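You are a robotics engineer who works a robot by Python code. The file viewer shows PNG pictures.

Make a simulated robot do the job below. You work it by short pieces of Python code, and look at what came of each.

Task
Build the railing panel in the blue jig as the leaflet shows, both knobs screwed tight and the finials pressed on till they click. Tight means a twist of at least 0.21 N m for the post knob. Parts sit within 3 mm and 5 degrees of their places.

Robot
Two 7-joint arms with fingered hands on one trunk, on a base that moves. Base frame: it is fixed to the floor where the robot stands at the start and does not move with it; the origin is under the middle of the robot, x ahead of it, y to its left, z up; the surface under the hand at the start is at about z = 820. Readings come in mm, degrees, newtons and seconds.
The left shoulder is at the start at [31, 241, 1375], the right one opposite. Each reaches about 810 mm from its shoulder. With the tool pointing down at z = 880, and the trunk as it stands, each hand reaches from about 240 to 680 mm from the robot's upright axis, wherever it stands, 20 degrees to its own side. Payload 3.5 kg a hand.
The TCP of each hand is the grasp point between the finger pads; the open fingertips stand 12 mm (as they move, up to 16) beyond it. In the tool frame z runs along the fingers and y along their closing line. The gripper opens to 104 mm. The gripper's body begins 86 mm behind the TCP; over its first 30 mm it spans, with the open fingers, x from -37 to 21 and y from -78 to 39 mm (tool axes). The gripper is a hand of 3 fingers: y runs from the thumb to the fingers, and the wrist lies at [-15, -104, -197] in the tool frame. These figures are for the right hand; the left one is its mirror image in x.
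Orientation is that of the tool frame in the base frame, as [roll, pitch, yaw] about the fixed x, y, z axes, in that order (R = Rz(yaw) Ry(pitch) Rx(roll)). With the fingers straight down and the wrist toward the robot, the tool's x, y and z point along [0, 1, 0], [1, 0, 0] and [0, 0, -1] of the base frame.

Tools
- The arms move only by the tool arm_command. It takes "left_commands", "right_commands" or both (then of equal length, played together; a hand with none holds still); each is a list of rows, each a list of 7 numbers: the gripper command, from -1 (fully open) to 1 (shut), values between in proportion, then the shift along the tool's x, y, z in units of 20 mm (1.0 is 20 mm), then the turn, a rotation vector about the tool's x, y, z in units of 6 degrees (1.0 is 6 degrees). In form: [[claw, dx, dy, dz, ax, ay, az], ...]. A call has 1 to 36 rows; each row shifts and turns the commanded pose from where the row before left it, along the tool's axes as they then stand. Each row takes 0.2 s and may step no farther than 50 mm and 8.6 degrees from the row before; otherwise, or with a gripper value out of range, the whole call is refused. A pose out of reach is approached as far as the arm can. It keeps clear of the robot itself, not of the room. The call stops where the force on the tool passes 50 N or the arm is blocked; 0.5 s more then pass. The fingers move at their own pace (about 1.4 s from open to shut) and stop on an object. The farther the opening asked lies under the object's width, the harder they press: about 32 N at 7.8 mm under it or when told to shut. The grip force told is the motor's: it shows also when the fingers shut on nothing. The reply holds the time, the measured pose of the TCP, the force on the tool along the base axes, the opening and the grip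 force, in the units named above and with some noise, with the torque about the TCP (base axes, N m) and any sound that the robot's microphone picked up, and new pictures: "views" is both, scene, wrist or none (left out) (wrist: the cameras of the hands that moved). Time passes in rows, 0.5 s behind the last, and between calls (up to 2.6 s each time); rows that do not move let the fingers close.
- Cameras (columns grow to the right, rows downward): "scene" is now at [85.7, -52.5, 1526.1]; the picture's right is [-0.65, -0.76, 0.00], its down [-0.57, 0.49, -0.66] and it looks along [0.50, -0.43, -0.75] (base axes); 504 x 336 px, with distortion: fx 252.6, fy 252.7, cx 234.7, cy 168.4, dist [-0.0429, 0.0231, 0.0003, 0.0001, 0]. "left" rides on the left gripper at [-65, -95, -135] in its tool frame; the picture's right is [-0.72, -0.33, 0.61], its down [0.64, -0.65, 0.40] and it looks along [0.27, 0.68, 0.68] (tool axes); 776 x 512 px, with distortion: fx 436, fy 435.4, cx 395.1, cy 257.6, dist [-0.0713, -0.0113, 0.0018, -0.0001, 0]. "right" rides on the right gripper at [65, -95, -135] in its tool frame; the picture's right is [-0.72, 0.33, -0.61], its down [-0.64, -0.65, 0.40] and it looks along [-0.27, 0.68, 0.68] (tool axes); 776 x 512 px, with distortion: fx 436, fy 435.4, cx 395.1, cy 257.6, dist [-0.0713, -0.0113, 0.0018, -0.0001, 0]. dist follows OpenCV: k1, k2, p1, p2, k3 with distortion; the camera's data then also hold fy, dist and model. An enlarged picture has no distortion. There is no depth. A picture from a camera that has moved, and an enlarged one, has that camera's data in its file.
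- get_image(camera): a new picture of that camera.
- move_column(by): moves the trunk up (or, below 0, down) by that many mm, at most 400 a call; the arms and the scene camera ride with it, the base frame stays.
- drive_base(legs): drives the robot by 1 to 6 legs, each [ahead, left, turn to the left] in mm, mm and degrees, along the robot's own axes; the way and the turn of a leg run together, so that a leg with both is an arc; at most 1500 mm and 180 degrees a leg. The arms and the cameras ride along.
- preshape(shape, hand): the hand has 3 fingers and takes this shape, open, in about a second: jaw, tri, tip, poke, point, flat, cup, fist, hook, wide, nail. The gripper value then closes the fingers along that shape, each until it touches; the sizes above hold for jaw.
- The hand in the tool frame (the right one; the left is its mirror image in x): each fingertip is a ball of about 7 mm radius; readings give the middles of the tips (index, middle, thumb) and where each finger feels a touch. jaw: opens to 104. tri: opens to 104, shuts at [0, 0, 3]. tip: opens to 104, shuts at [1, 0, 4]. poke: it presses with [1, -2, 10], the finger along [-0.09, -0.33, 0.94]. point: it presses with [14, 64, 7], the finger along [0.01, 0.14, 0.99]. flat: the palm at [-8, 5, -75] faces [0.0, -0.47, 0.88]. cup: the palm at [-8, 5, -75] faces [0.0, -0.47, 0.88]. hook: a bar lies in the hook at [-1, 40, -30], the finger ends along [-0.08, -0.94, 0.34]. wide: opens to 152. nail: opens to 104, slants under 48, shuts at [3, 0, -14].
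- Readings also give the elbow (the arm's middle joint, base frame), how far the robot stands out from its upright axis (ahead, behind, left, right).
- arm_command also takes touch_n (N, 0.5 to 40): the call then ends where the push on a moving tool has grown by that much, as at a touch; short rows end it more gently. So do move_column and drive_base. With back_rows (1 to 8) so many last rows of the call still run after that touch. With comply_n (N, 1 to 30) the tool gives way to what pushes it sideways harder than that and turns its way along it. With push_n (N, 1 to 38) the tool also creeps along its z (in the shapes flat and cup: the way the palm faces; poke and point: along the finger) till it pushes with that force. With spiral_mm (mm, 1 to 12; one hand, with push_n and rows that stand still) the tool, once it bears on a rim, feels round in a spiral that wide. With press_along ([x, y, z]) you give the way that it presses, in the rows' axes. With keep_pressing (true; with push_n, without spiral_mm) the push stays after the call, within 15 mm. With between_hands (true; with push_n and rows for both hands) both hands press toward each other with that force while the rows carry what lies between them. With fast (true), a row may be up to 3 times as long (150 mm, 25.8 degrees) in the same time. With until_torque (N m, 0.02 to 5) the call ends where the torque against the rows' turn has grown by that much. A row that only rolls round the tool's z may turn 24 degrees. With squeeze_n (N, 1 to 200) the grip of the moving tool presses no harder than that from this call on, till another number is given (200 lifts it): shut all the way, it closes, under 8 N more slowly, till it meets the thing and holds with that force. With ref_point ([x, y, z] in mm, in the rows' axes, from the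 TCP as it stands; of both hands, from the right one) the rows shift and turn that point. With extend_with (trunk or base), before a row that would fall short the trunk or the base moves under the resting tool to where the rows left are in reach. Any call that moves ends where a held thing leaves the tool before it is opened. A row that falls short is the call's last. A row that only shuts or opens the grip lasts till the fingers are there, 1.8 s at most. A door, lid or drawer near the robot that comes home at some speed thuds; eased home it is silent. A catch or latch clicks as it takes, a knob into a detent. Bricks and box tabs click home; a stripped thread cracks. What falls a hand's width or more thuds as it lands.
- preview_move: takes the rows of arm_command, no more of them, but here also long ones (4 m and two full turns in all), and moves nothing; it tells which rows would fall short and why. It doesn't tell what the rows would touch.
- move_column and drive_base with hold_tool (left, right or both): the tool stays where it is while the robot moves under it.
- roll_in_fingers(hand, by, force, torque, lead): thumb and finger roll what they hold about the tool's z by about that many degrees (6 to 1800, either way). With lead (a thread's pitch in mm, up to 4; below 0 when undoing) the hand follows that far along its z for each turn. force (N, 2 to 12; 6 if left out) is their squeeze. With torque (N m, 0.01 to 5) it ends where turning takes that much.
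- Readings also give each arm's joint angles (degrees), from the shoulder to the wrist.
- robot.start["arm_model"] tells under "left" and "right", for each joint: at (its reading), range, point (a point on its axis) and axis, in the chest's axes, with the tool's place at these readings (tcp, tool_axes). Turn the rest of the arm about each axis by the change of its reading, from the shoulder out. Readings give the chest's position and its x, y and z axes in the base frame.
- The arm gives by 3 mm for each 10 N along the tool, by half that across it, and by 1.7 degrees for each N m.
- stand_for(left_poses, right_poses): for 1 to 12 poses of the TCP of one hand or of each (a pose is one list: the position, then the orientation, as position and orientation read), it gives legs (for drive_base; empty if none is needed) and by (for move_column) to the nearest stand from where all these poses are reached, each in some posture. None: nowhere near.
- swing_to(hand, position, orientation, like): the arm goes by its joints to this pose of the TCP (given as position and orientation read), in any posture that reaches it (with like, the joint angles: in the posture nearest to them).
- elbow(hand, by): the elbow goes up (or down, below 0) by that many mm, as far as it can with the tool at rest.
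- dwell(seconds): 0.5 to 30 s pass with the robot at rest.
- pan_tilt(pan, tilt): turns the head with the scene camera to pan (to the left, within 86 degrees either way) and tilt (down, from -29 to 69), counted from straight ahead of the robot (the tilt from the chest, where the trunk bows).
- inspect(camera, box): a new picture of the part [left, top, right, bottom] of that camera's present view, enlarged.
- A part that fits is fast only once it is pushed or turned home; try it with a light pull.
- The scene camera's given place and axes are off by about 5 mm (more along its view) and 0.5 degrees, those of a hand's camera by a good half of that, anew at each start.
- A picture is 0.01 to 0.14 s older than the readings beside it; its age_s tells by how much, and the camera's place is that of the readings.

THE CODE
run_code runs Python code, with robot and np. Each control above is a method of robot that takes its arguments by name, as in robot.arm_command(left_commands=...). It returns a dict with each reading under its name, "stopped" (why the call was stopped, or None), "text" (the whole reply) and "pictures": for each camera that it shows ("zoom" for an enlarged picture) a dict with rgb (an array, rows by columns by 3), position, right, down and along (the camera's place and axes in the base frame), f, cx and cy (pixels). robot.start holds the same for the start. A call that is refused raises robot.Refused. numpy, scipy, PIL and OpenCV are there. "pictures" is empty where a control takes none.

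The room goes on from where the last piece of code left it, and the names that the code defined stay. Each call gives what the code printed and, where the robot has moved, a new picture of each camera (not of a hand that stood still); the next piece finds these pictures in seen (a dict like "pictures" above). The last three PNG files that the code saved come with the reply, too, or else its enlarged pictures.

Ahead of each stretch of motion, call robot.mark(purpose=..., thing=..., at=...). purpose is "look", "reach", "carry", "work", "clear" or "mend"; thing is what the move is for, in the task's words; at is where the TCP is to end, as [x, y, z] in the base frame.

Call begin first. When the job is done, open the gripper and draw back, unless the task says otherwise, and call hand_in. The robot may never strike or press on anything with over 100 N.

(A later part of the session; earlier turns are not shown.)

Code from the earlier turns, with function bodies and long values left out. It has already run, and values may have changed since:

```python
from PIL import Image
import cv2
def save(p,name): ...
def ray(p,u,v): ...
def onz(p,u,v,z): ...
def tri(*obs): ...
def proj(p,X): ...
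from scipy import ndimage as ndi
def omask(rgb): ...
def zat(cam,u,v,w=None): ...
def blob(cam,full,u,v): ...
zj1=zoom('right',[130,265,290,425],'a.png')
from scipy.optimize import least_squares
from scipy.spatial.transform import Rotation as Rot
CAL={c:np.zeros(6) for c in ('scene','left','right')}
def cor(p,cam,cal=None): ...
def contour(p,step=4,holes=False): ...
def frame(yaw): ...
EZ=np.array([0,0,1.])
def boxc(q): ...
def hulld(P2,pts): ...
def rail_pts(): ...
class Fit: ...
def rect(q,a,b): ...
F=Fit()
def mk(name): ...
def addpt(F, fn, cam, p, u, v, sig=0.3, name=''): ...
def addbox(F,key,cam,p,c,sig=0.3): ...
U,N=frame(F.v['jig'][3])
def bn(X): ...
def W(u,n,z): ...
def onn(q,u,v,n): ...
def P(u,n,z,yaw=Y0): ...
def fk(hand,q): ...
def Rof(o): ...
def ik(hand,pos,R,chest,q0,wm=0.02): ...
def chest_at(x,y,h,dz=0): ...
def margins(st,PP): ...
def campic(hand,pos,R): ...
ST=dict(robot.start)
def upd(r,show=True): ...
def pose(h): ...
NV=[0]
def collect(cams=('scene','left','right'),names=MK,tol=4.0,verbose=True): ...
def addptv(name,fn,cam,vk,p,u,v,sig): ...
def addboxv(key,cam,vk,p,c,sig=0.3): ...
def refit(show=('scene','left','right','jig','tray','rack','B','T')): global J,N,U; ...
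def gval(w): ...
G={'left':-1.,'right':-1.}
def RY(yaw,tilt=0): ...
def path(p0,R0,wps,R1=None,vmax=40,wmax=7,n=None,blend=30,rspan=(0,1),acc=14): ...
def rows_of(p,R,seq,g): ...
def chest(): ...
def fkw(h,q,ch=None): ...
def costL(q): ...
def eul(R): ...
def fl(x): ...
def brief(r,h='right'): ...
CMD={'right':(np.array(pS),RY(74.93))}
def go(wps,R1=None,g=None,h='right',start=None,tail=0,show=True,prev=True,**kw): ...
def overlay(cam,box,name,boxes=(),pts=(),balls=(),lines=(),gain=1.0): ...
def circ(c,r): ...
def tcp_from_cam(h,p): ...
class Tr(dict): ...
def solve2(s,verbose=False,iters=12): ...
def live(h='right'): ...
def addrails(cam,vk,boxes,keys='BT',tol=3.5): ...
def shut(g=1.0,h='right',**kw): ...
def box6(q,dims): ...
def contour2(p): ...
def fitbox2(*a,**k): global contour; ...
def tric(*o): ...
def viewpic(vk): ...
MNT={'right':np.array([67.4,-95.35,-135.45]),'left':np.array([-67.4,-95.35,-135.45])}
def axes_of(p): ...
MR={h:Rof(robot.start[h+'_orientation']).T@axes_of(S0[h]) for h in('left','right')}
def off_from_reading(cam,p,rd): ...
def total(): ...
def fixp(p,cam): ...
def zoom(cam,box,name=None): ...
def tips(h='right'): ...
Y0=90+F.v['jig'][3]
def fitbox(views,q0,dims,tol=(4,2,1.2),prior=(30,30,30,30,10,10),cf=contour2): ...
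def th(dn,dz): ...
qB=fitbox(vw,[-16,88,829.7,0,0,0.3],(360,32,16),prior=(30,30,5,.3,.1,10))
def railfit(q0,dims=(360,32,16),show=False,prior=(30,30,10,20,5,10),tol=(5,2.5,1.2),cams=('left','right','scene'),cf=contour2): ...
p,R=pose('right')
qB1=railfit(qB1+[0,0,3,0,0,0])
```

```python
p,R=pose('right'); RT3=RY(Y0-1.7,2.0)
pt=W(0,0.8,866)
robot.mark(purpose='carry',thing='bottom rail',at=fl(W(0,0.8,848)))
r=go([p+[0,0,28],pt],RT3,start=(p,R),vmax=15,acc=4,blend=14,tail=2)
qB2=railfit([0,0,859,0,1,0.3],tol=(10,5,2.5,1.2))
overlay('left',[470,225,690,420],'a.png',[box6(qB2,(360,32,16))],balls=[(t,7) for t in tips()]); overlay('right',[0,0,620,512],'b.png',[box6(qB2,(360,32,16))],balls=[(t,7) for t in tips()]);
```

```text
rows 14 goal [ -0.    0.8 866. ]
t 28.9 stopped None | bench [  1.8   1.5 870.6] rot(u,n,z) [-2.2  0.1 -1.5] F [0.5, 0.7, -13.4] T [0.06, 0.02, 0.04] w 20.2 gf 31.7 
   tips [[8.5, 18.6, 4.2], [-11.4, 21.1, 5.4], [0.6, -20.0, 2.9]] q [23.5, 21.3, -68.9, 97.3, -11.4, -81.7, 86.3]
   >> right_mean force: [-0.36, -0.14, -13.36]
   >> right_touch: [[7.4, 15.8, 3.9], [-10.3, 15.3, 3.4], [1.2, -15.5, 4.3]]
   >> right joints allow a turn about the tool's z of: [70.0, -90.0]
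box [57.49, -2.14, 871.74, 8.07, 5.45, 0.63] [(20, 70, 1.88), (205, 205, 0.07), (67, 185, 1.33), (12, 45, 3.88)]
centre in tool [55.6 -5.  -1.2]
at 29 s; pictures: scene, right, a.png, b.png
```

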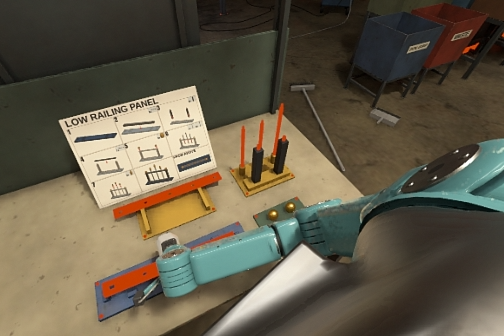

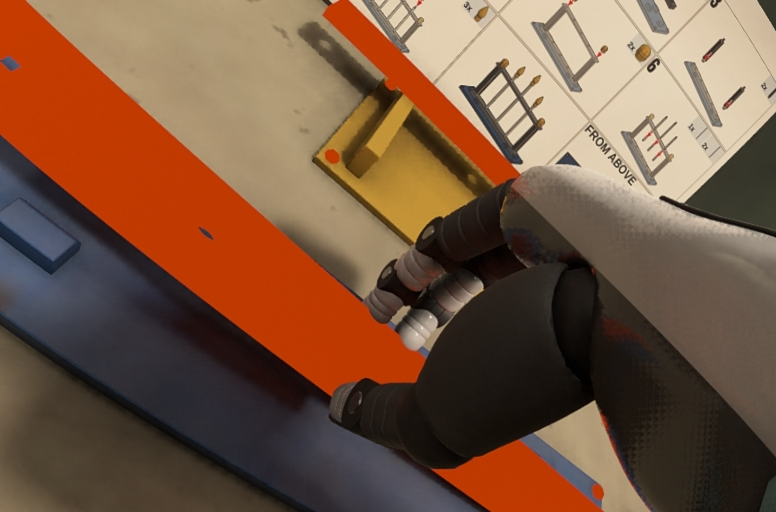

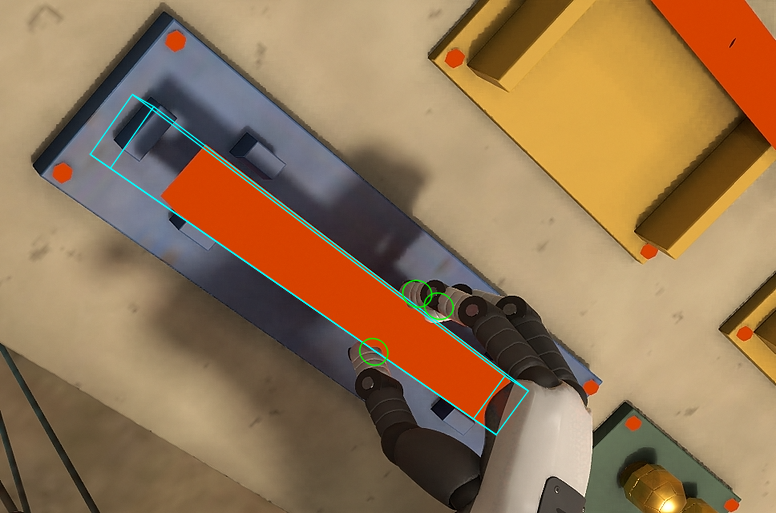

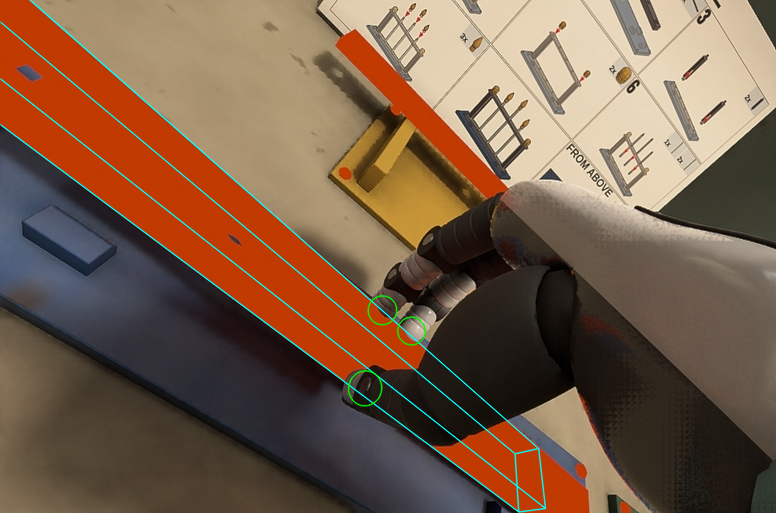

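```python
qB2=railfit([1,0,865,5,5.3,0.6],tol=(5,2.5,1.2),prior=(3,10,5,20,5,10))
print([bn(x) for x in box6(qB2,(360,32,16))])
overlay('left',[470,225,690,420],'a.png',[box6(qB2,(360,32,16))],balls=[(t,7) for t in tips()]); overlay('right',[400,380,660,512],'b.png',[box6(qB2,(360,32,16))],pts=[mk('jigFR')(F.v)]); overlay('scene',[85,210,265,330],'c.png',[box6(qB2,(360,32,16))]);
# stops, from the start picture of the right camera and the left camera
q=cor(zj1,'right',{'right':F.v['right']+F.v['v0right']})
for z_ in (834,842,844): print(z_,[bn(onz(q,*uv,z_))[:2].round(1).tolist() for uv in [(318,74),(367,133),(364,40),(412,100),(346,52),(387,113),(174,160),(232,224),(218,127),(275,192),(379,308),(412,347),(497,279),(466,245),(397,306)]])
```

```text
box [0.99, -1.31, 866.11, 7.12, 5.21, 0.53] [(47, 86, 0.39), (193, 193, 0.06), (65, 218, 0.46)]
centre in tool [-0.9 -2.9  4.4]
[array([-179.3,  -14.5,  859.6]), array([-177.9,  -16.5,  843.8]), array([-178.6,   17.2,  855.7]), array([-177.2,   15.2,  839.9]), array([179.2, -17.8, 892.3]), array([180.6, -19.8, 876.5]), array([179.8,  13.9, 888.4]), array([181.3,  11.9, 872.6])]
834 [[-113.5, 17.1], [-136.7, 17.0], [-111.8, 35.2], [-135.8, 34.8], [-112.2, 28.3], [-134.9, 25.8], [-113.4, -29.7], [-137.1, -29.0], [-111.8, -15.1], [-136.3, -14.7], [-181.1, -13.4], [-196.1, -13.5], [-196.6, 18.9], [-182.3, 18.3], [-183.9, -9.2]]
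842 [[-114.8, 13.5], [-137.6, 13.4], [-113.2, 31.3], [-136.7, 30.9], [-113.5, 24.5], [-135.8, 22.1], [-114.7, -32.3], [-138.0, -31.7], [-113.1, -18.0], [-137.2, -17.6], [-181.1, -16.4], [-195.8, -16.4], [-196.3, 15.3], [-182.3, 14.7], [-183.9, -12.3]]
844 [[-115.2, 12.6], [-137.8, 12.5], [-113.5, 30.3], [-136.9, 29.9], [-113.8, 23.5], [-136.1, 21.2], [-115.0, -33.0], [-138.2, -32.3], [-113.5, -18.7], [-137.4, -18.3], [-181.2, -17.2], [-195.7, -17.2], [-196.2, 14.4], [-182.3, 13.8], [-183.9, -13.0]]
at 29 s; pictures: a.png, b.png, c.png
```

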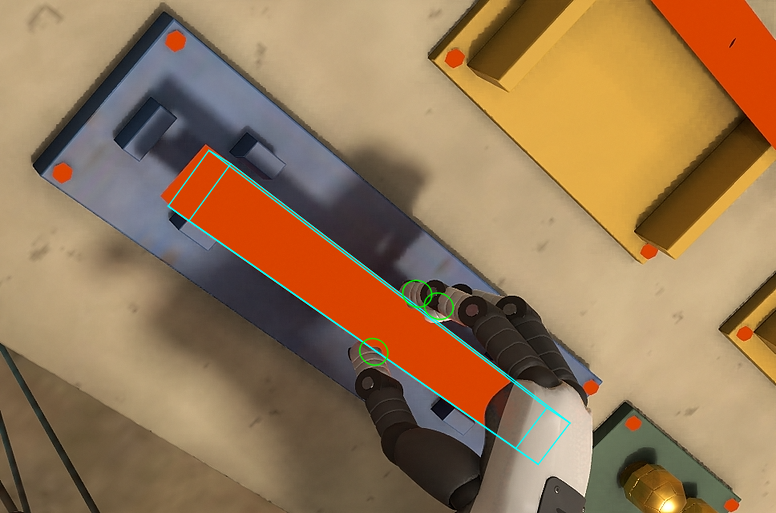

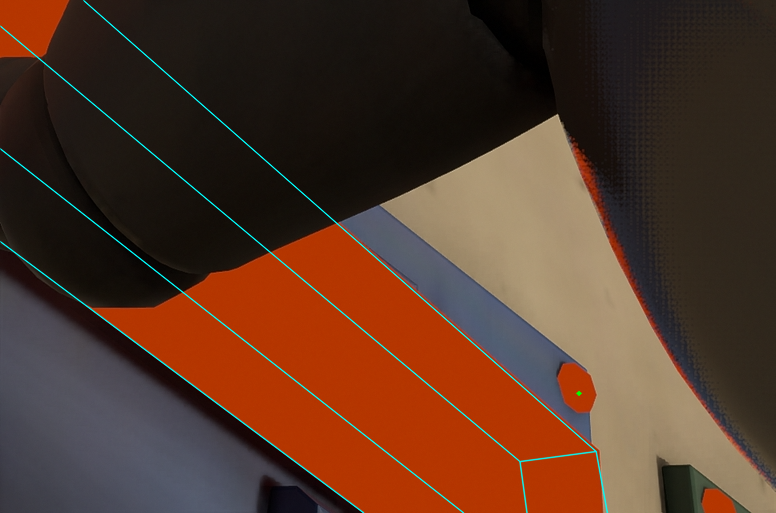

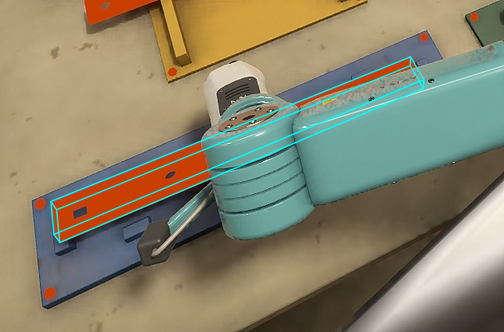

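```python
qB2=railfit(qB2,tol=(5,2.5,1.2),prior=(10,10,5,20,5,10),cf=contour)
print([bn(x) for x in box6(qB2,(360,32,16))])
overlay('left',[490,245,620,340],'a.png',[box6(qB2,(360,32,16))],balls=[(t,7) for t in tips()]); overlay('right',[400,380,660,512],'b.png',[box6(qB2,(360,32,16))],pts=[mk('jigFR')(F.v)]); overlay('scene',[180,205,264,261],'c.png',[box6(qB2,(360,32,16))],pts=[mk('jigFR')(F.v)]);
```

```text
box [0.15, -1.56, 866.51, 8.54, 5.02, 0.5] [(99, 138, 0.25), (160, 233, 0.27), (231, 231, 0.16), (134, 321, 0.31), (66, 129, 0.85), (141, 147, 0.8)]
centre in tool [-1.7 -3.1  4. ]
[array([-180.2,  -14.6,  861. ]), array([-178.8,  -17. ,  845.2]), array([-179.5,   17. ,  856.3]), array([-178.1,   14.6,  840.5]), array([178.4, -17.8, 892.5]), array([179.8, -20.1, 876.8]), array([179.1,  13.9, 887.8]), array([180.5,  11.5, 872. ])]
at 29 s; pictures: a.png, b.png, c.png
```

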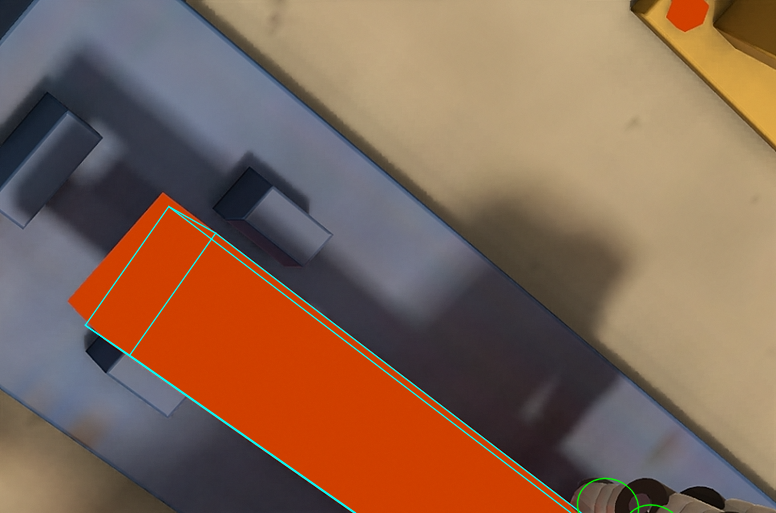

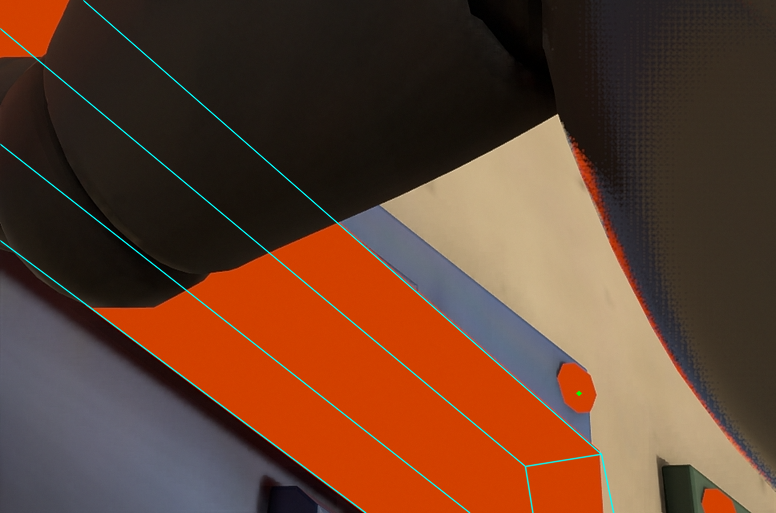

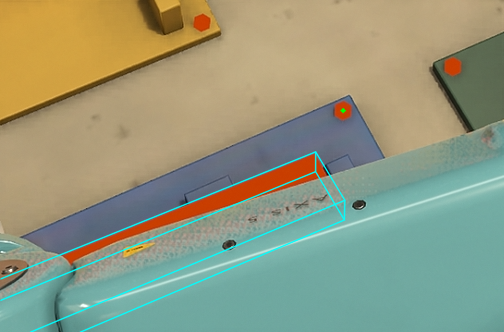

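```python
qB2=railfit([2,-1,865,1,5,0.5],tol=(4,2.5,1.5),prior=(10,10,5,20,5,10),cf=contour)
print([bn(x) for x in box6(qB2,(360,32,16))])
overlay('left',[490,245,620,340],'a.png',[box6(qB2,(360,32,16))],balls=[(t,7) for t in tips()]); overlay('right',[0,0,620,512],'b.png',[box6(qB2,(360,32,16))],pts=[mk('jigFR')(F.v),mk('stNL')(F.v)]); overlay('scene',[90,255,174,311],'c.png',[box6(qB2,(360,32,16))],pts=[mk('jigFL')(F.v)]);
```

```text
box [5.19, -1.05, 865.44, 1.1, 5.06, 0.53] [(102, 140, 0.29), (195, 227, 0.09), (231, 231, 0.47), (134, 288, 0.4), (61, 129, 0.85), (121, 147, 0.79)]
centre in tool [ 3.3 -2.8  5.1]
[array([-175. ,  -15.2,  857.8]), array([-173.6,  -15.6,  841.9]), array([-174.6,   16.8,  857.2]), array([-173.2,   16.4,  841.3]), array([183.6, -18.5, 889.6]), array([185. , -18.8, 873.7]), array([184. ,  13.5, 889. ]), array([185.4,  13.1, 873. ])]
at 29 s; pictures: a.png, b.png, c.png
```

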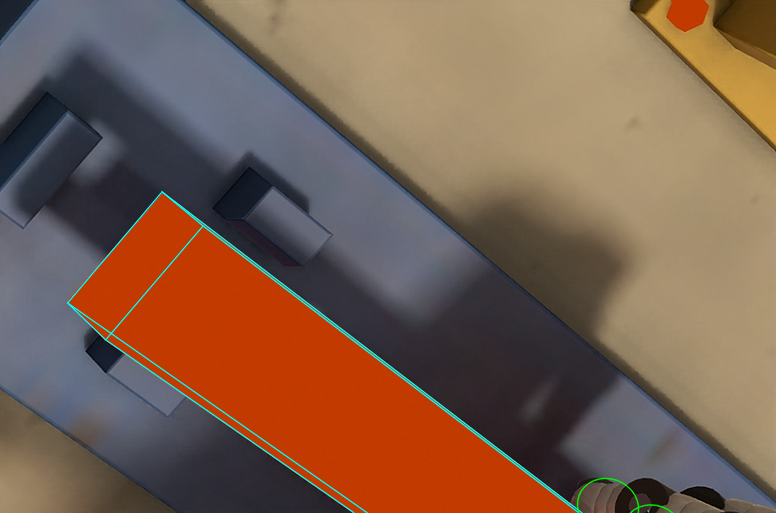

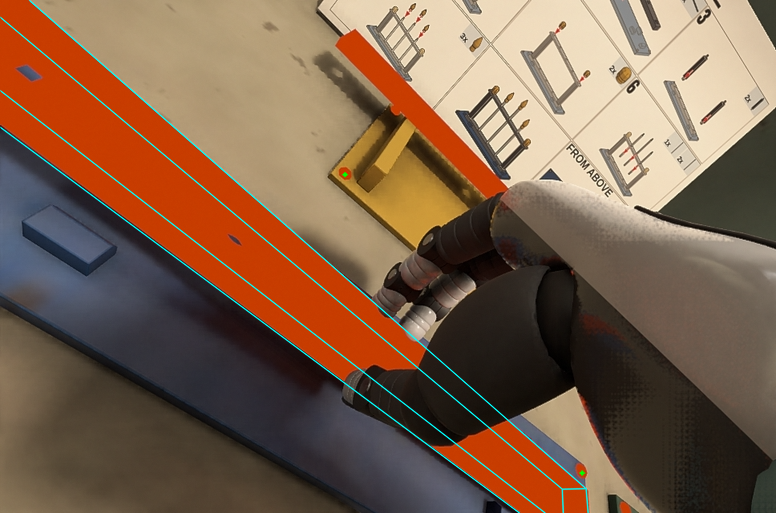

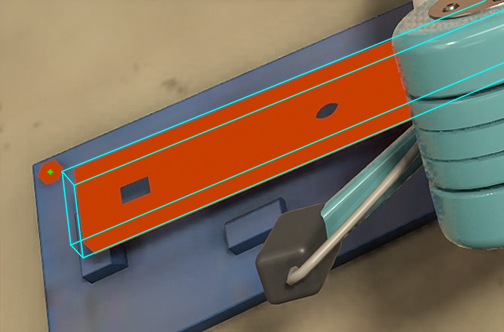

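```python
p,R=pose('right'); R1=Rot.from_euler('z',-0.45,degrees=True).as_matrix()@R
p1=p-U*1.7+N*1.2
robot.mark(purpose='carry',thing='bottom rail',at=fl(p1-[0,0,24]))
r=go([p1-[0,0,4],p1-[0,0,31]],R1,start=(p,R),vmax=4,acc=3,blend=2,rspan=(0,.25),touch_n=12)
qB3=railfit([0,0,842,0,0,0],tol=(4,2.5,1.5),prior=(10,10,5,5,5,10),cf=contour)
overlay('left',[470,225,690,420],'a.png',[box6(qB3,(360,32,16))],balls=[(t,7) for t in tips()]);
```

```text
rows 10 goal [  0.1   2.7 839.6]
t 31.5 stopped stopped in row 10 (right hand): the force on the tool changed by as much as was asked; the commanded pose now lies on the row's line, as far along as the tool got | bench [ -0.2   1.4 848.4] rot(u,n,z) [-2.1 -0.1 -1.9] F [-0.4, 0.8, -9.8] T [-0.05, 0.07, 0.03] w 20.6 gf 32.3 
   tips [[8.5, 18.6, 4.2], [-11.3, 20.0, 4.5], [1.3, -20.3, 2.6]] q [23.1, 20.2, -69.6, 92.2, -12.3, -78.1, 88.2]
   >> right_touch: [[7.8, 16.0, 4.8], [-11.1, 15.8, 3.7], [0.7, -15.5, 3.7]]
   >> right joints allow a turn about the tool's z of: [70.0, -100.0]
   >> stopped in row 10 (right hand): the force on the tool changed by as much as was asked; the commanded pose now lies on the row's line, as far along as the tool got
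box [-1.08, 0.15, 841.5, 0.89, 0.52, 0.06] [(82, 109, 0.26), (185, 223, 0.34), (242, 242, 0.11), (144, 306, 0.36), (69, 133, 0.34), (131, 144, 0.27)]
centre in tool [-0.9 -1.4  6.9]
at 31 s; pictures: scene, right, a.png
```

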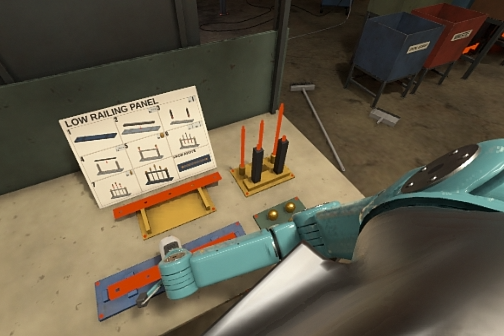

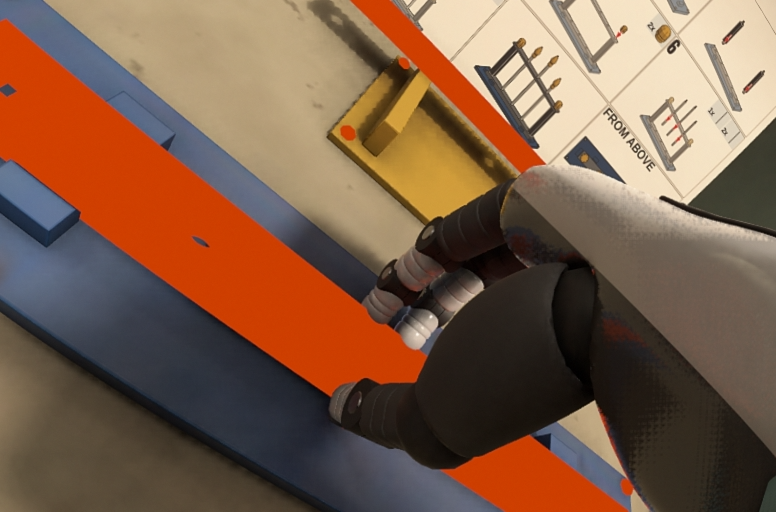

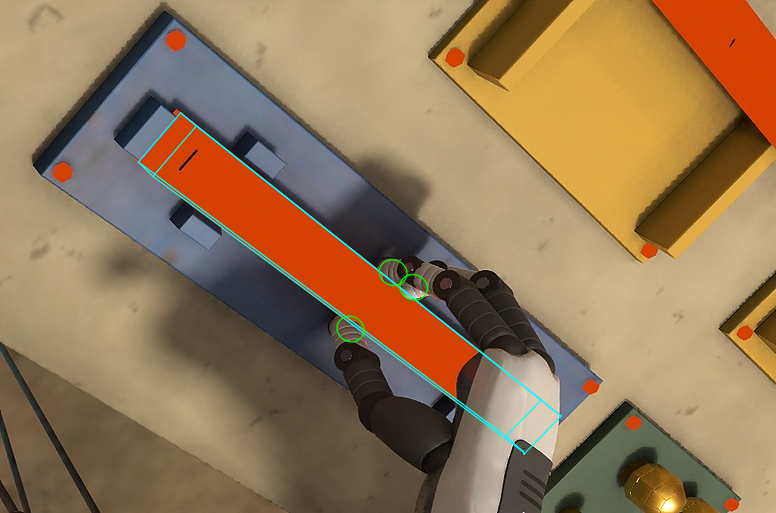

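```python
zp1=zoom('scene',[222,122,306,200],'a.png'); zp2=zoom('left',[690,300,776,420],'b.png'); zp3=zoom('scene',[222,100,306,156],'c.png')
```

```text
at 31 s; pictures: a.png, b.png, c.png
```

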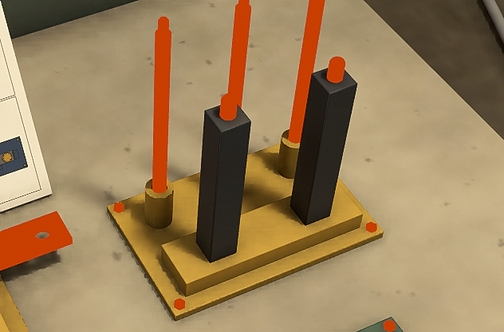

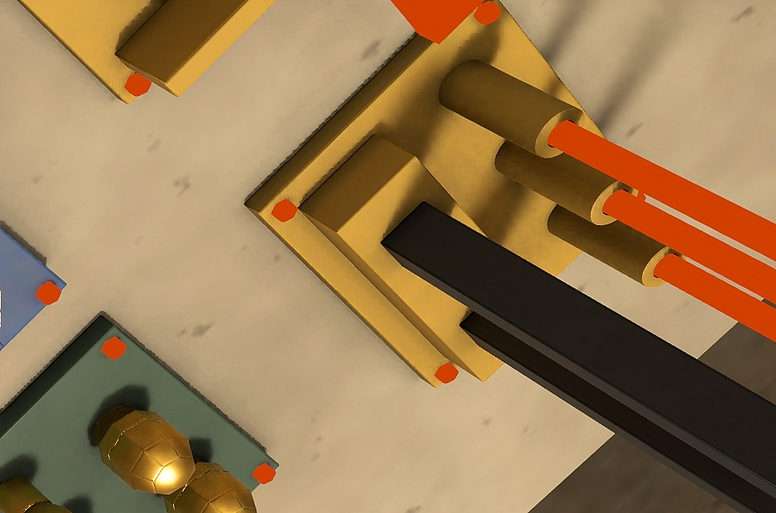

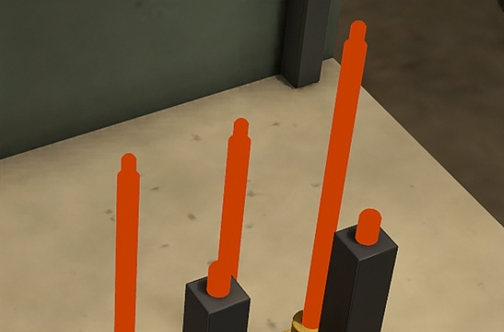

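```python
def fitpts(model,x0,obs,prior=None):
    # obs: (cam,pic,key,u,v)
    cs=[(cor(p,c),k,np.array([u,v])) for c,p,k,u,v in obs]
    def f(x):
        r=[]
        for q,k,uv in cs:
            X=model(x,k); r+=list((proj(q,X)[0]-uv)*((X-q['position'])@q['along'])/q['f'])
        return np.r_[r,(x-x0)/(np.array(prior) if prior is not None else 1e3)*0.4]
    s=least_squares(f,np.array(x0,float)); print(np.round(s.x,2).tolist(),'res',np.round(s.fun[:2*len(obs)],1).tolist()); return s.x
def pm(x,k):
    i,a,b,t=k; return W(x[2*i]+a*x[6]/2,x[2*i+1]+b*x[6]/2,x[5] if t else x[4])
S,L='scene','left'
obs=[(S,zp1,(0,1,1,0),197,245),(S,zp1,(0,1,-1,0),208,263),(S,zp1,(0,-1,-1,0),236,252),(S,zp1,(0,1,1,1),204,110),(S,zp1,(0,1,-1,1),218,131),(S,zp1,(0,-1,-1,1),251,122),
(S,zp1,(1,1,1,0),291,209),(S,zp1,(1,1,-1,0),305,226),(S,zp1,(1,-1,-1,0),331,216),(S,zp1,(1,1,1,1),311,73),(S,zp1,(1,1,-1,1),327,93),(S,zp1,(1,-1,-1,1),357,84),
(L,zp2,(0,1,1,0),425,202),(L,zp2,(0,1,-1,0),381,244),(L,zp2,(0,-1,-1,0),400,264),(L,zp2,(1,1,-1,0),460,323)]
PO=fitpts(pm,[-335,165,-425,165,846,990,24],obs)
q=cor(zp3,'scene')
print('stud top',bn(onn(q,370,214,PO[3])),bn(onn(q,219,266,PO[1])))
for a,b in [((159,187),(557,133)),((292,140),(660,265))]: print('cup',tric((S,zp1,*a),(L,zp2,*b)))
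print('rackNR',tric((S,zp1,372,227),(L,zp2,447,373)))
n1=tric((S,zp1,159,187),(L,zp2,557,133))[0][1]
print([bn(onn(q,*uv,n1)) for uv in [(129,156),(129,175),(241,121),(239,140),(359,23),(355,45)]])
```

```text
[-335.9, 161.48, -426.59, 161.56, 843.75, 995.87, 24.08] res [-1.2, -1.1, 1.2, 1.1, -0.6, 1.8, 0.3, 0.4, 1.9, 0.6, -0.5, -0.4, -1.2, -1.4, -0.2, 0.7, -1.6, 1.1, 0.5, 0.2, 1.8, 0.2, 0.1, -0.4, -0.4, -0.6, 0.2, -1.1, 1.5, 0.2, 0.7, 0.9]
stud top [-426.1  161.6 1013.8] [-335.5  161.5 1013.9]
cup (array([-315.4,  223.9,  865.3]), [1.5, 1.5])
cup (array([-444.5,  222.7,  865.4]), [1.2, 1.2])
rackNR (array([-475.9,  135.2,  825.6]), [0.7, 0.7])
[array([-315.4,  223.9, 1046.4]), array([-315.7,  223.9, 1033.8]), array([-381.3,  223.9, 1046.2]), array([-381.2,  223.9, 1033.8]), array([-447.8,  223.9, 1086.5]), array([-447.5,  223.9, 1073.1])]
at 31 s; pictures: none, as the robot has not moved
```

```python
F.v['rack']=np.array([*W(-383,189.5,0)[:2],F.v['rack'][2],F.v['rack'][3],92,57]); F.pri['rack']=(F.v['rack'].copy(),np.array([50,50,50,5,20,20.]))
VOFF={c:np.zeros(6) for c in CAL}; VT_={c:None for c in CAL}
_cor=cor
def cor(p,cam,cal=None):
    if cal is None: cal={cam:CAL[cam]+p.get('voff',0)}
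    return _cor(p,cam,cal)
def zoom(cam,box,name=None):
    p=robot.inspect(camera=cam,box=[int(b) for b in box])['pictures']['zoom']
    if name: save(p,name)
    p=dict(fixp(p,cam))
    if VT_[cam]==ST['time_s']: p['voff']=VOFF[cam]
    return p
def register(cams=('scene','left','right'),full=False,tol=5):
    for cam in cams:
        VT_[cam]=None; n0=len(F.terms); collect(cams=(cam,),tol=tol,verbose=False); vk='v%d'%NV[0]
        if vk not in F.v: print(cam,'no markers'); continue
        F.pri[vk]=(np.zeros(6),np.array([.6,.6,.6,.07,.07,.07])); new=F.terms[n0:]
        f=lambda x:np.concatenate([np.ravel(t({**F.v,vk:x})) for n,t in new]+[x/F.pri[vk][1]])
        s=least_squares(f,np.zeros(6),loss='soft_l1'); F.v[vk]=s.x; VOFF[cam]=s.x; VT_[cam]=ST['time_s']; VK[cam]=vk
        print(cam,[n.split('_')[0] for n,t in new],'off',np.round(s.x,2).tolist(),'maxres mm',round(np.abs(s.fun[:-6]).max()*0.2,2))
    if full:
        refit(show=('scene','left','right','jig','rack','tray','T'))
        for cam in cams:
            if VT_[cam]==ST['time_s']: VOFF[cam]=F.v[VK[cam]]
VK={}
register(full=True)
def re(p,cam): 
    p=dict(p); p['voff']=VOFF[cam]; return p
zp1,zp3,zp2=re(zp1,S),re(zp3,S),re(zp2,L)
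obs=[(c,zp1 if c==S else zp2,k,u,v) for c,p,k,u,v in obs]
PO=fitpts(pm,PO,obs)
q=cor(zp3,'scene')
print('stud top',bn(onn(q,370,214,PO[3])),bn(onn(q,219,266,PO[1])))
for a,b in [((159,187),(557,133)),((292,140),(660,265))]: print('cup',tric((S,zp1,*a),(L,zp2,*b)))
```

```text
scene ['jigFL', 'jigNL', 'stNL', 'stNR', 'rackNL'] off [-0.02, -0.11, -0.55, 0.01, 0.02, -0.0] maxres mm 2.64
left ['jigFL', 'jigNL', 'jigFR', 'stNL', 'stNR', 'trayFL'] off [-0.01, -0.56, -0.23, -0.1, 0.17, 0.18] maxres mm 0.23
right ['stNL'] off [0.09, -0.4, -0.09, 0.02, 0.0, 0.0] maxres mm 0.04
scene [3.15, -1.02, -5.33, 0.34, -0.43, 0.01] +- [1.12, 0.9, 1.46, 0.06, 0.08, 0.06]
left [-1.1, 3.87, 0.4, 0.04, -0.02, -0.35] +- [0.9, 0.95, 1.04, 0.04, 0.05, 0.08]
right [3.21, -3.36, 4.61, 0.2, -0.24, 0.15] +- [0.43, 0.45, 1.34, 0.07, 0.06, 0.06]
jig [432.31, -165.9, 835.4, -14.8, 207.11, 42.05] +- [0.78, 0.77, 0.92, 0.07, 0.13, 0.05]
rack [518.72, -582.36, 831.46, -14.82, 92.39, 56.94] +- [4.84, 17.96, 0.93, 0.1, 18.56, 0.1]
tray [333.16, -502.02, 831.29, -14.8, 77.07, 52.02] +- [0.87, 0.8, 0.93, 0.08, 0.11, 0.06]
T [640.09, -272.54, 859.8, -14.81, 360.0, 31.98, 7.98] +- [0.8, 0.77, 0.96, 0.08, 0.1, 0.04, 0.05]
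views {'v12': [1.5, -0.9, 0.4, 0.6, -0.2, 0.0], 'v13': [-0.0, -0.0, -0.1, 0.0, 0.0, 0.1], 'v14': [0.2, -0.4, -0.5, -0.9, 1.2, 1.3], 'v15': [0.1, -0.3, -0.1, 0.2, 0.0, 0.0]}
bad [('T_right_v7', 4.3)] t 1
[-334.67, 159.73, -424.8, 159.36, 848.05, 998.11, 23.88] res [-1.3, -2.2, 1.1, -0.0, -0.7, 0.7, 0.2, 0.2, 1.7, 0.4, -0.8, -0.6, -1.1, -2.2, -0.2, -0.1, -1.6, 0.3, 0.5, 0.4, 1.7, 0.3, -0.1, -0.3, -1.4, -0.1, -0.7, -0.7, 0.5, 0.5, -0.8, 1.2]
stud top [-424.4  159.4 1016.1] [-334.5  159.7 1015.8]
cup (array([-314.4,  222.1,  869. ]), [0.5, 0.5])
cup (array([-442.5,  220.5,  869.8]), [0.1, 0.1])
at 31 s; pictures: 357_zoom.png, 359_zoom.png, 360_zoom.png
```

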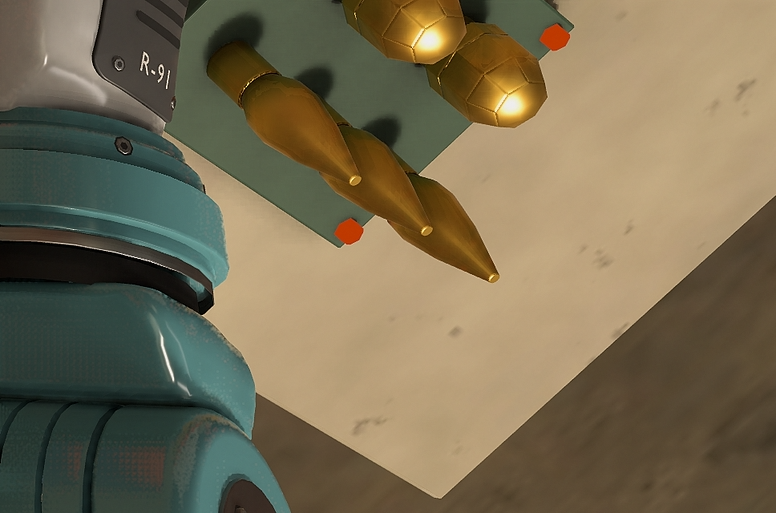

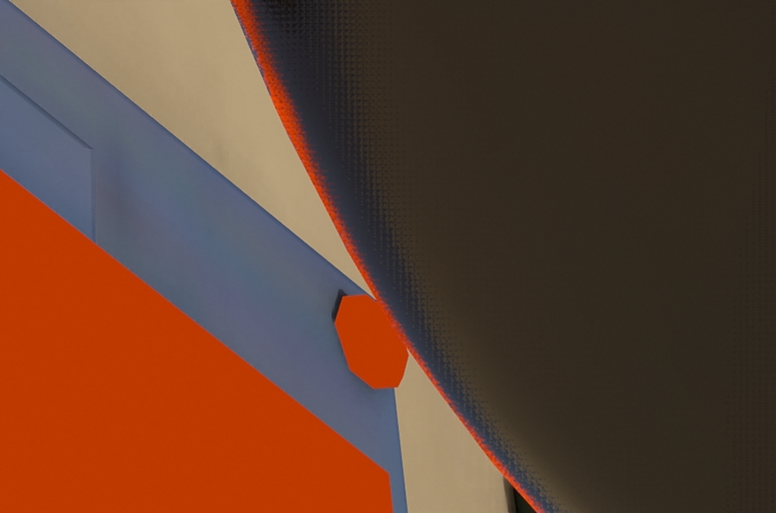

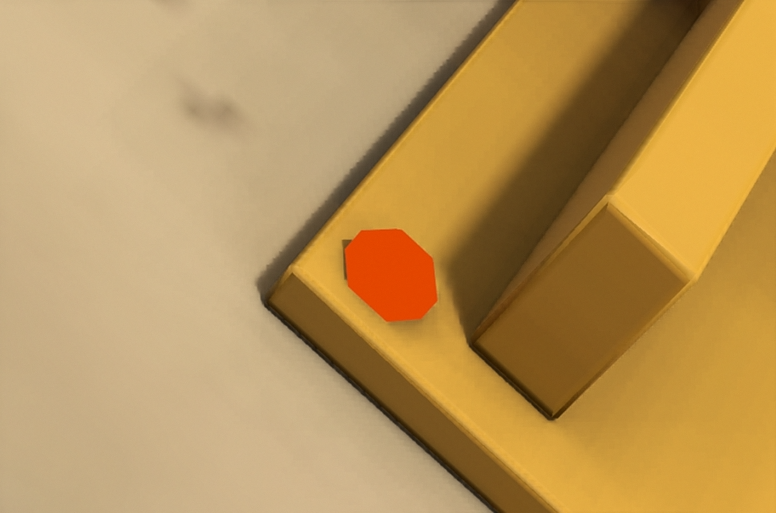

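```python
def fixp(p,cam):
    if cam=='scene': return p
    q=dict(p); P_,R_=pose(cam); Rc=axes_of(p)@MR[cam].T
    q['position']=P_+Rc@MNT[cam]; return q
F.terms=[t for t in F.terms if not t[0].endswith('_v14')]
def cen(p,u,v):
    lab,n=ndi.label(omask(p['rgb'])); yy,xx=np.nonzero(lab==lab[v,u]); return xx.mean(),yy.mean()
zp2=zoom('left',[690,300,776,420])
addptv('rackNR',mk('rackNR'),'scene',VK['scene'],zp1,*cen(zp1,372,227),0.2)
addptv('rackFL',mk('rackFL'),'scene',VK['scene'],zp1,*cen(zp1,119,207),0.2)
refit(show=('rack',))
register(cams=('left',),full=True)
zp1,zp3,zp2=re(zp1,S),re(zp3,S),re(zp2,L)
obs=[(c,zp1 if c==S else zp2,k,u,v) for c,p,k,u,v in obs]
def pm2(x,k):
    i,a,b,t=k; y=np.radians(x[8+i]); du,dn=a*x[6]/2,b*x[7]/2
    return W(x[2*i]+du*np.cos(y)+dn*np.sin(y),x[2*i+1]+dn*np.cos(y)-du*np.sin(y),x[5] if t else x[4])
PO=fitpts(pm2,[*PO[:7],24,0,0],obs)
def postbox(u,n,zb=848,w=26,h=150): return box6([u,n,zb+h/2,0,0,0],(w,w,h))
overlay('scene',[235,128,295,190],'a.png',[postbox(*PO[:2],PO[4],PO[6]),postbox(*PO[2:4],PO[4],PO[6])],gain=2);
```

```text
rack [518.86, -581.89, 831.6, -14.81, 91.93, 56.95] +- [0.92, 0.79, 0.93, 0.09, 0.17, 0.09]
views {'v12': [1.5, -0.9, 0.4, 0.6, -0.2, 0.0], 'v13': [-0.0, -0.0, -0.1, 0.0, 0.1, 0.1], 'v14': [0.0, -0.0, -0.0, -0.0, 0.0, 0.0], 'v15': [0.1, -0.3, -0.1, 0.2, 0.0, 0.0]}
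bad [('T_right_v7', 4.3)] t 1
left ['jigFL', 'jigNL', 'jigFR', 'stNL', 'stNR', 'rackNL', 'trayFL'] off [0.02, -0.63, -0.21, -0.09, 0.17, 0.18] maxres mm 0.21
scene [3.15, -1.05, -5.35, 0.34, -0.43, 0.01] +- [1.11, 0.89, 1.46, 0.06, 0.08, 0.06]
left [-1.08, 3.87, 0.38, 0.04, -0.02, -0.36] +- [0.89, 0.95, 1.03, 0.04, 0.05, 0.08]
right [3.23, -3.35, 4.6, 0.2, -0.25, 0.15] +- [0.43, 0.45, 1.34, 0.07, 0.06, 0.06]
jig [432.29, -165.89, 835.42, -14.8, 207.11, 42.05] +- [0.78, 0.77, 0.92, 0.07, 0.13, 0.05]
rack [518.86, -581.94, 831.43, -14.82, 91.94, 56.95] +- [0.92, 0.79, 0.93, 0.09, 0.17, 0.09]
tray [333.14, -502.01, 831.31, -14.79, 77.07, 52.02] +- [0.87, 0.8, 0.93, 0.08, 0.11, 0.06]
T [640.07, -272.53, 859.81, -14.81, 360.0, 31.98, 7.98] +- [0.8, 0.77, 0.96, 0.08, 0.1, 0.04, 0.05]
views {'v13': [-0.0, -0.0, -0.1, 0.0, 0.1, 0.1], 'v14': [0.0, -0.0, -0.0, -0.0, 0.0, 0.0], 'v15': [0.1, -0.3, -0.1, 0.2, 0.0, 0.0], 'v16': [0.2, -0.5, -0.5, -0.9, 1.3, 1.4]}
bad [('T_right_v7', 4.3)] t 1
[-334.89, 159.19, -424.95, 158.74, 848.29, 998.37, 25.18, 22.59, -2.43, -1.5] res [-0.9, -1.9, 0.0, -0.3, -0.2, 0.7, 0.6, 0.5, 0.6, 0.1, -0.2, -0.7, -0.7, -1.6, -1.0, -0.2, -1.0, 0.2, 0.9, 0.9, 0.8, 0.1, 0.5, -0.4, -1.7, 0.5, -0.3, -1.5, 0.6, 1.0, -0.6, 0.7]
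at 31 s; pictures: a.png
```

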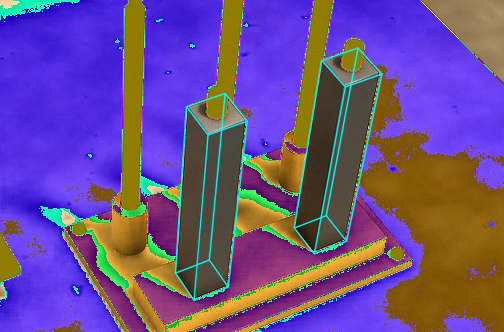

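```python
def overlay(cam,box,name,boxes=(),pts=(),balls=(),lines=(),gain=1.0):
    z=zoom(cam,box); q=cor(z,cam); im=np.clip(255*(z['rgb']/255.)**(1/gain),0,255).astype(np.uint8).copy()
    S_=16
    def I(x): return tuple(int(round(float(np.clip(a,-3e4,3e4))*S_)) for a in x)
    for b in boxes:
        c=proj(q,b)
        for i in range(8):
            for j in range(i):
                if bin(i^j).count('1')==1: cv2.line(im,I(c[i]),I(c[j]),(0,255,255),1,cv2.LINE_AA,4)
    for l in lines:
        c=proj(q,l)
        for i in range(len(c)-1): cv2.line(im,I(c[i]),I(c[i+1]),(0,255,0),1,cv2.LINE_AA,4)
    for X in pts: cv2.circle(im,I(proj(q,X)[0]),2*S_,(0,255,0),-1,cv2.LINE_AA,4)
    for X,rr in balls:
        d=X-q['position']; a=np.cross(d,EZ);a/=np.linalg.norm(a); b=np.cross(d,a); b/=np.linalg.norm(b)
        c=proj(q,[X+rr*(a*np.cos(t)+b*np.sin(t)) for t in np.linspace(0,2*np.pi,33)])
        for i in range(32): cv2.line(im,I(c[i]),I(c[i+1]),(0,255,0),1,cv2.LINE_AA,4)
    Image.fromarray(im).save(name); return z
p,R=pose('right')
gl=[[p+R@np.array([10,y,z]) for z in (10,-130)] for y in range(-60,61,20)]+[[p+R@np.array([10,y,z]) for y in (-60,60)] for z in range(0,-121,-20)]
overlay('left',[575,320,725,440],'a.png',lines=gl,gain=1.6);
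```

```text
at 31 s; pictures: a.png
```

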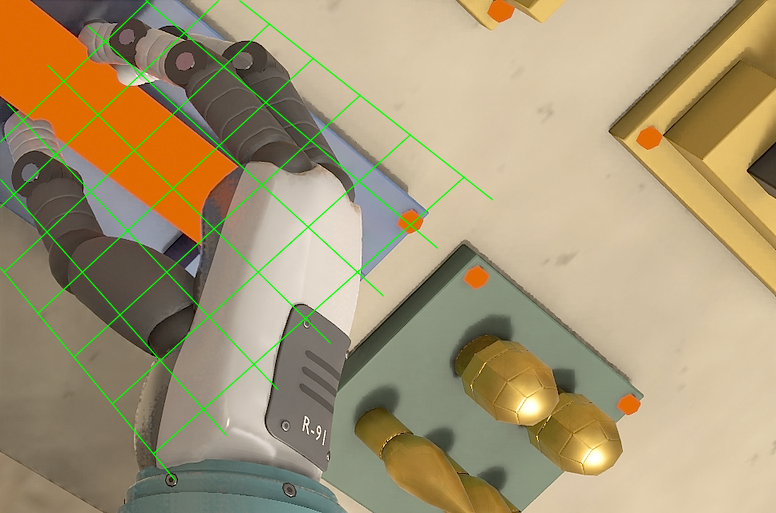

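```python
Y0=90+F.v['jig'][3]; R0_=RY(Y0); RP=RY(Y0,1.5)
def run(seq,gs,start,h='right',prev=True,**kw):
    rows=rows_of(*start,seq,gs)
    if prev:
        t=robot.preview_move(**{h+'_commands':rows})['text']
        if 'short' in t: print(t); raise RuntimeError('preview')
    r=upd(robot.arm_command(**{h+'_commands':rows},**kw),False); G[h]=rows[-1][0]; CMD[h]=seq[-1]
    print('rows',len(rows),'goal',bn(seq[-1][0])); brief(r,h); return r
p,R=pose('right')
robot.mark(purpose='clear',thing='bottom rail',at=fl(p+[0,0,40]))
run([(p-[0,0,2],R),(p-[0,0,2.5],R),(p+[0,0,2],R)],gval(42),(p,R))
p,R=pose('right'); pg=W(-333,158.6,977)
robot.mark(purpose='reach',thing='post',at=fl(pg))
r=go([p+[0,0,70],W(-310,125,1052),pg+[0,0,68],pg],RP,g=gval(38),start=(p,R),vmax=40,acc=10,blend=[50,40,25],tail=1)
```

```text
rows 3 goal [ -0.2   1.4 850.4]
t 32.5 stopped None | bench [  0.2   2.1 849.5] rot(u,n,z) [-2.1  0.1 -2. ] F [-1.1, 0.4, -0.4] T [0.04, -0.02, -0.01] w 41.7 gf 0.1 
   tips [[7.0, 28.6, 4.1], [-10.3, 29.2, 4.2], [0.9, -30.4, 2.9]] q [23.0, 20.3, -69.4, 92.4, -12.5, -78.1, 88.2]
   >> right joints allow a turn about the tool's z of: [70.0, -100.0]
rows 18 goal [-333.   158.6  977. ]
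t 36.4 stopped None | bench [-334.9  158.1  977.6] rot(u,n,z) [-1.2 -0.3 -0.4] F [-0.5, 0.1, 0.1] T [0.02, 0.0, -0.01] w 38.8 gf 0.0 
   tips [[5.1, 26.4, 4.2], [-11.3, 26.7, 4.1], [0.6, -26.9, 3.6]] q [24.9, 71.4, -47.5, 97.2, 35.6, -43.3, 56.2]
   >> right joints allow a turn about the tool's z of: [150.0, -20.0]
at 36 s; pictures: scene, right
```

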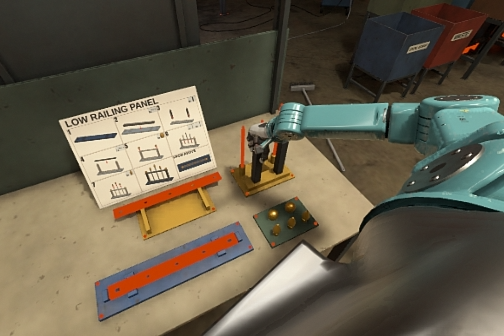

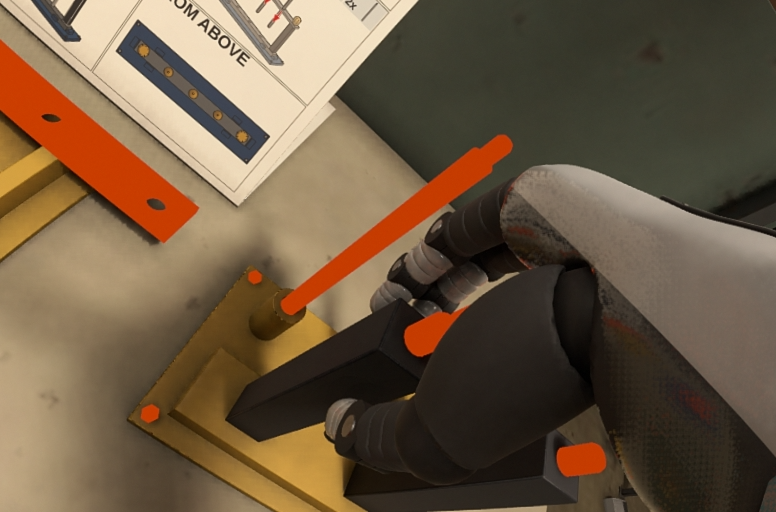

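```python
register()
qB=railfit([0,0,841.8,0,0,0],tol=(3,2,1),prior=(10,10,5,.2,.1,10),cf=contour,cams=('left','scene'))
pb=[postbox(-334.9,159.4,848,24),postbox(-424.9,159.1,848,24)]
zq1=overlay('right',[210,260,490,460],'a.png',pb,balls=[(t,7) for t in tips()],lines=[circ(W(-334.9,159.4,998),6)],gain=2)
zq2=overlay('right',[430,400,640,512],'b.png',pb,lines=[circ(W(-424.9,159.1,998),6),circ(W(-424.9,159.1,1016),6)],gain=2)
zq3=overlay('right',[400,110,540,220],'c.png',lines=[circ(W(-314.5,222,1046),4),circ(W(-314.5,222,1034),6)],gain=1)
```

```text
scene ['jigFL', 'jigNL', 'stNL', 'stNR', 'trayNL', 'trayNR'] off [-0.0, -0.01, 0.01, 0.0, -0.0, 0.0] maxres mm 0.09
left ['jigFL', 'jigNL', 'jigFR', 'jigNR', 'stNL', 'stNR', 'rackNL', 'rackNR', 'trayFL', 'trayNL', 'trayFR', 'trayNR'] off [-0.15, 0.7, -0.45, -0.03, 0.07, 0.06] maxres mm 0.22
right ['rackFL', 'rackNL'] off [0.17, -0.08, 0.39, 0.01, 0.01, -0.01] maxres mm 0.1
box [-0.53, 0.28, 841.82, 0.02, 0.01, -0.08] [(176, 176, 0.07), (163, 224, 0.11), (130, 143, 0.18), (129, 144, 0.15)]
centre in tool [ 334.  -162.9  130.6]
at 36 s; pictures: a.png, b.png, c.png
```

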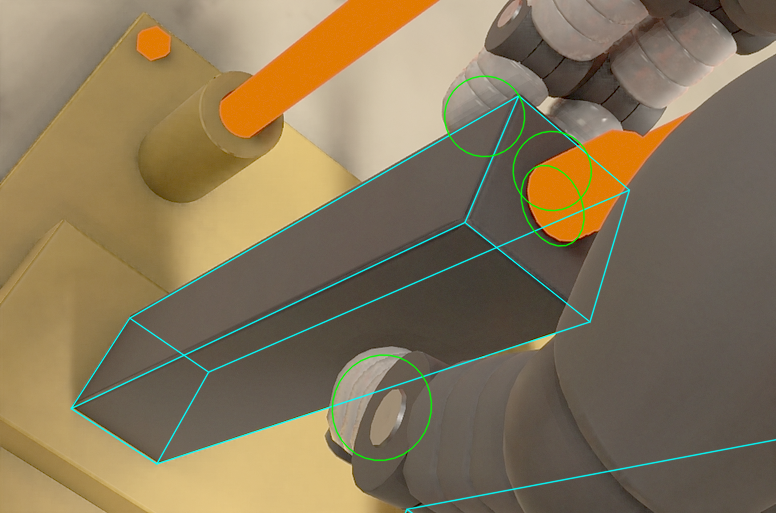

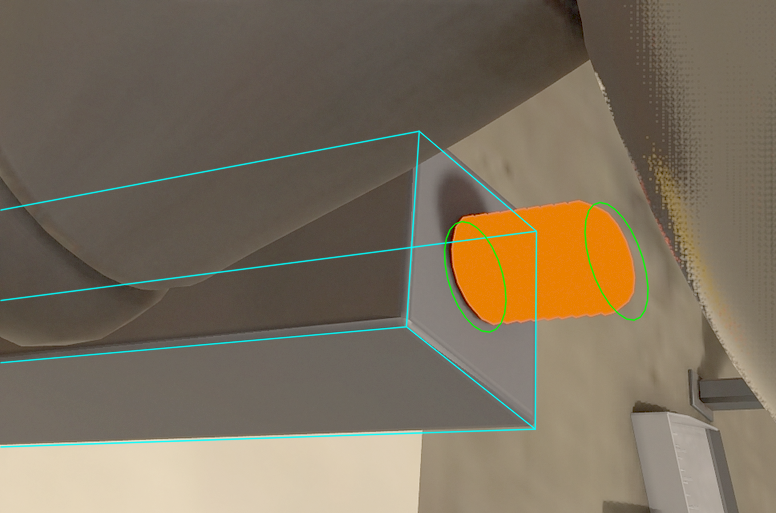

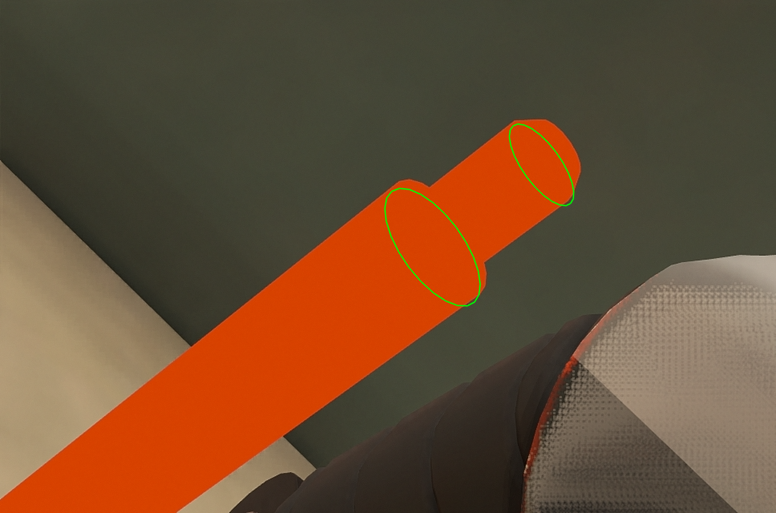

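```python
p,R=pose('right'); p1=W(-332.8,159.3,977.5)
robot.mark(purpose='reach',thing='post',at=fl(p1))
run([(p1,RP)],gval(34),(p,R),prev=False)
shut(1.0,squeeze_n=28)
p,R=pose('right')
robot.mark(purpose='carry',thing='post',at=fl(W(161.5,0.5,979)))
r=go([p+[0,0,42]],start=(p,R),vmax=12,acc=4,tail=1)
zq1=overlay('right',[170,260,490,500],'a.png',balls=[(t,7) for t in tips()],gain=2)
zq2=overlay('left',[700,320,776,400],'b.png',gain=1.6)
zq3=overlay('scene',[222,122,306,200],'c.png',gain=1.6)
```

```text
rows 1 goal [-332.8  159.3  977.5]
t 37.1 stopped None | bench [-331.5  159.2  977.3] rot(u,n,z) [-1.6  0.2  0.4] F [0.5, 0.6, 0.1] T [-0.02, 0.0, 0.0] w 33.3 gf 0.1 
   tips [[5.3, 21.4, 3.4], [-11.4, 23.1, 2.9], [1.2, -19.0, 2.2]] q [24.9, 71.3, -47.5, 97.1, 35.9, -42.4, 55.8]
   >> right joints allow a turn about the tool's z of: [150.0, -20.0]
t 38.5 stopped None | bench [-331.7  159.3  976.9] rot(u,n,z) [-1.6  0.2  0.3] F [0.3, -1.3, -0.9] T [-0.01, -0.03, -0.02] w 16.9 gf 27.9 
   tips [[5.5, 16.0, 4.0], [-9.9, 17.2, 4.2], [0.3, -17.3, 3.4]] q [24.8, 71.3, -47.5, 97.0, 35.7, -42.4, 55.9]
   >> right_mean force: [0.19, -0.04, 0.24]
   >> right_touch: [[5.9, 12.7, 3.4], [-10.1, 12.3, 4.1], [-0.1, -12.7, 2.9]]
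   >> right joints allow a turn about the tool's z of: [150.0, -20.0]
rows 7 goal [-331.7  159.3 1018.9]
t 40.4 stopped None | bench [-332.7  160.  1021.2] rot(u,n,z) [-1.6  0.3  0.3] F [0.2, 0.6, -2.3] T [0.01, 0.01, -0.03] w 16.5 gf 28.3 
   tips [[10.3, 15.8, 3.6], [-10.5, 17.1, 3.9], [-1.5, -17.8, 3.6]] q [27.3, 75.5, -45.6, 102.3, 41.0, -46.8, 54.3]
   >> right_touch: [[10.2, 11.0, 4.0], [-11.2, 12.9, 3.8], [-0.4, -13.3, 2.8]]
   >> right joints allow a turn about the tool's z of: [160.0, -20.0]
at 40 s; pictures: scene, right, a.png, b.png, c.png
```

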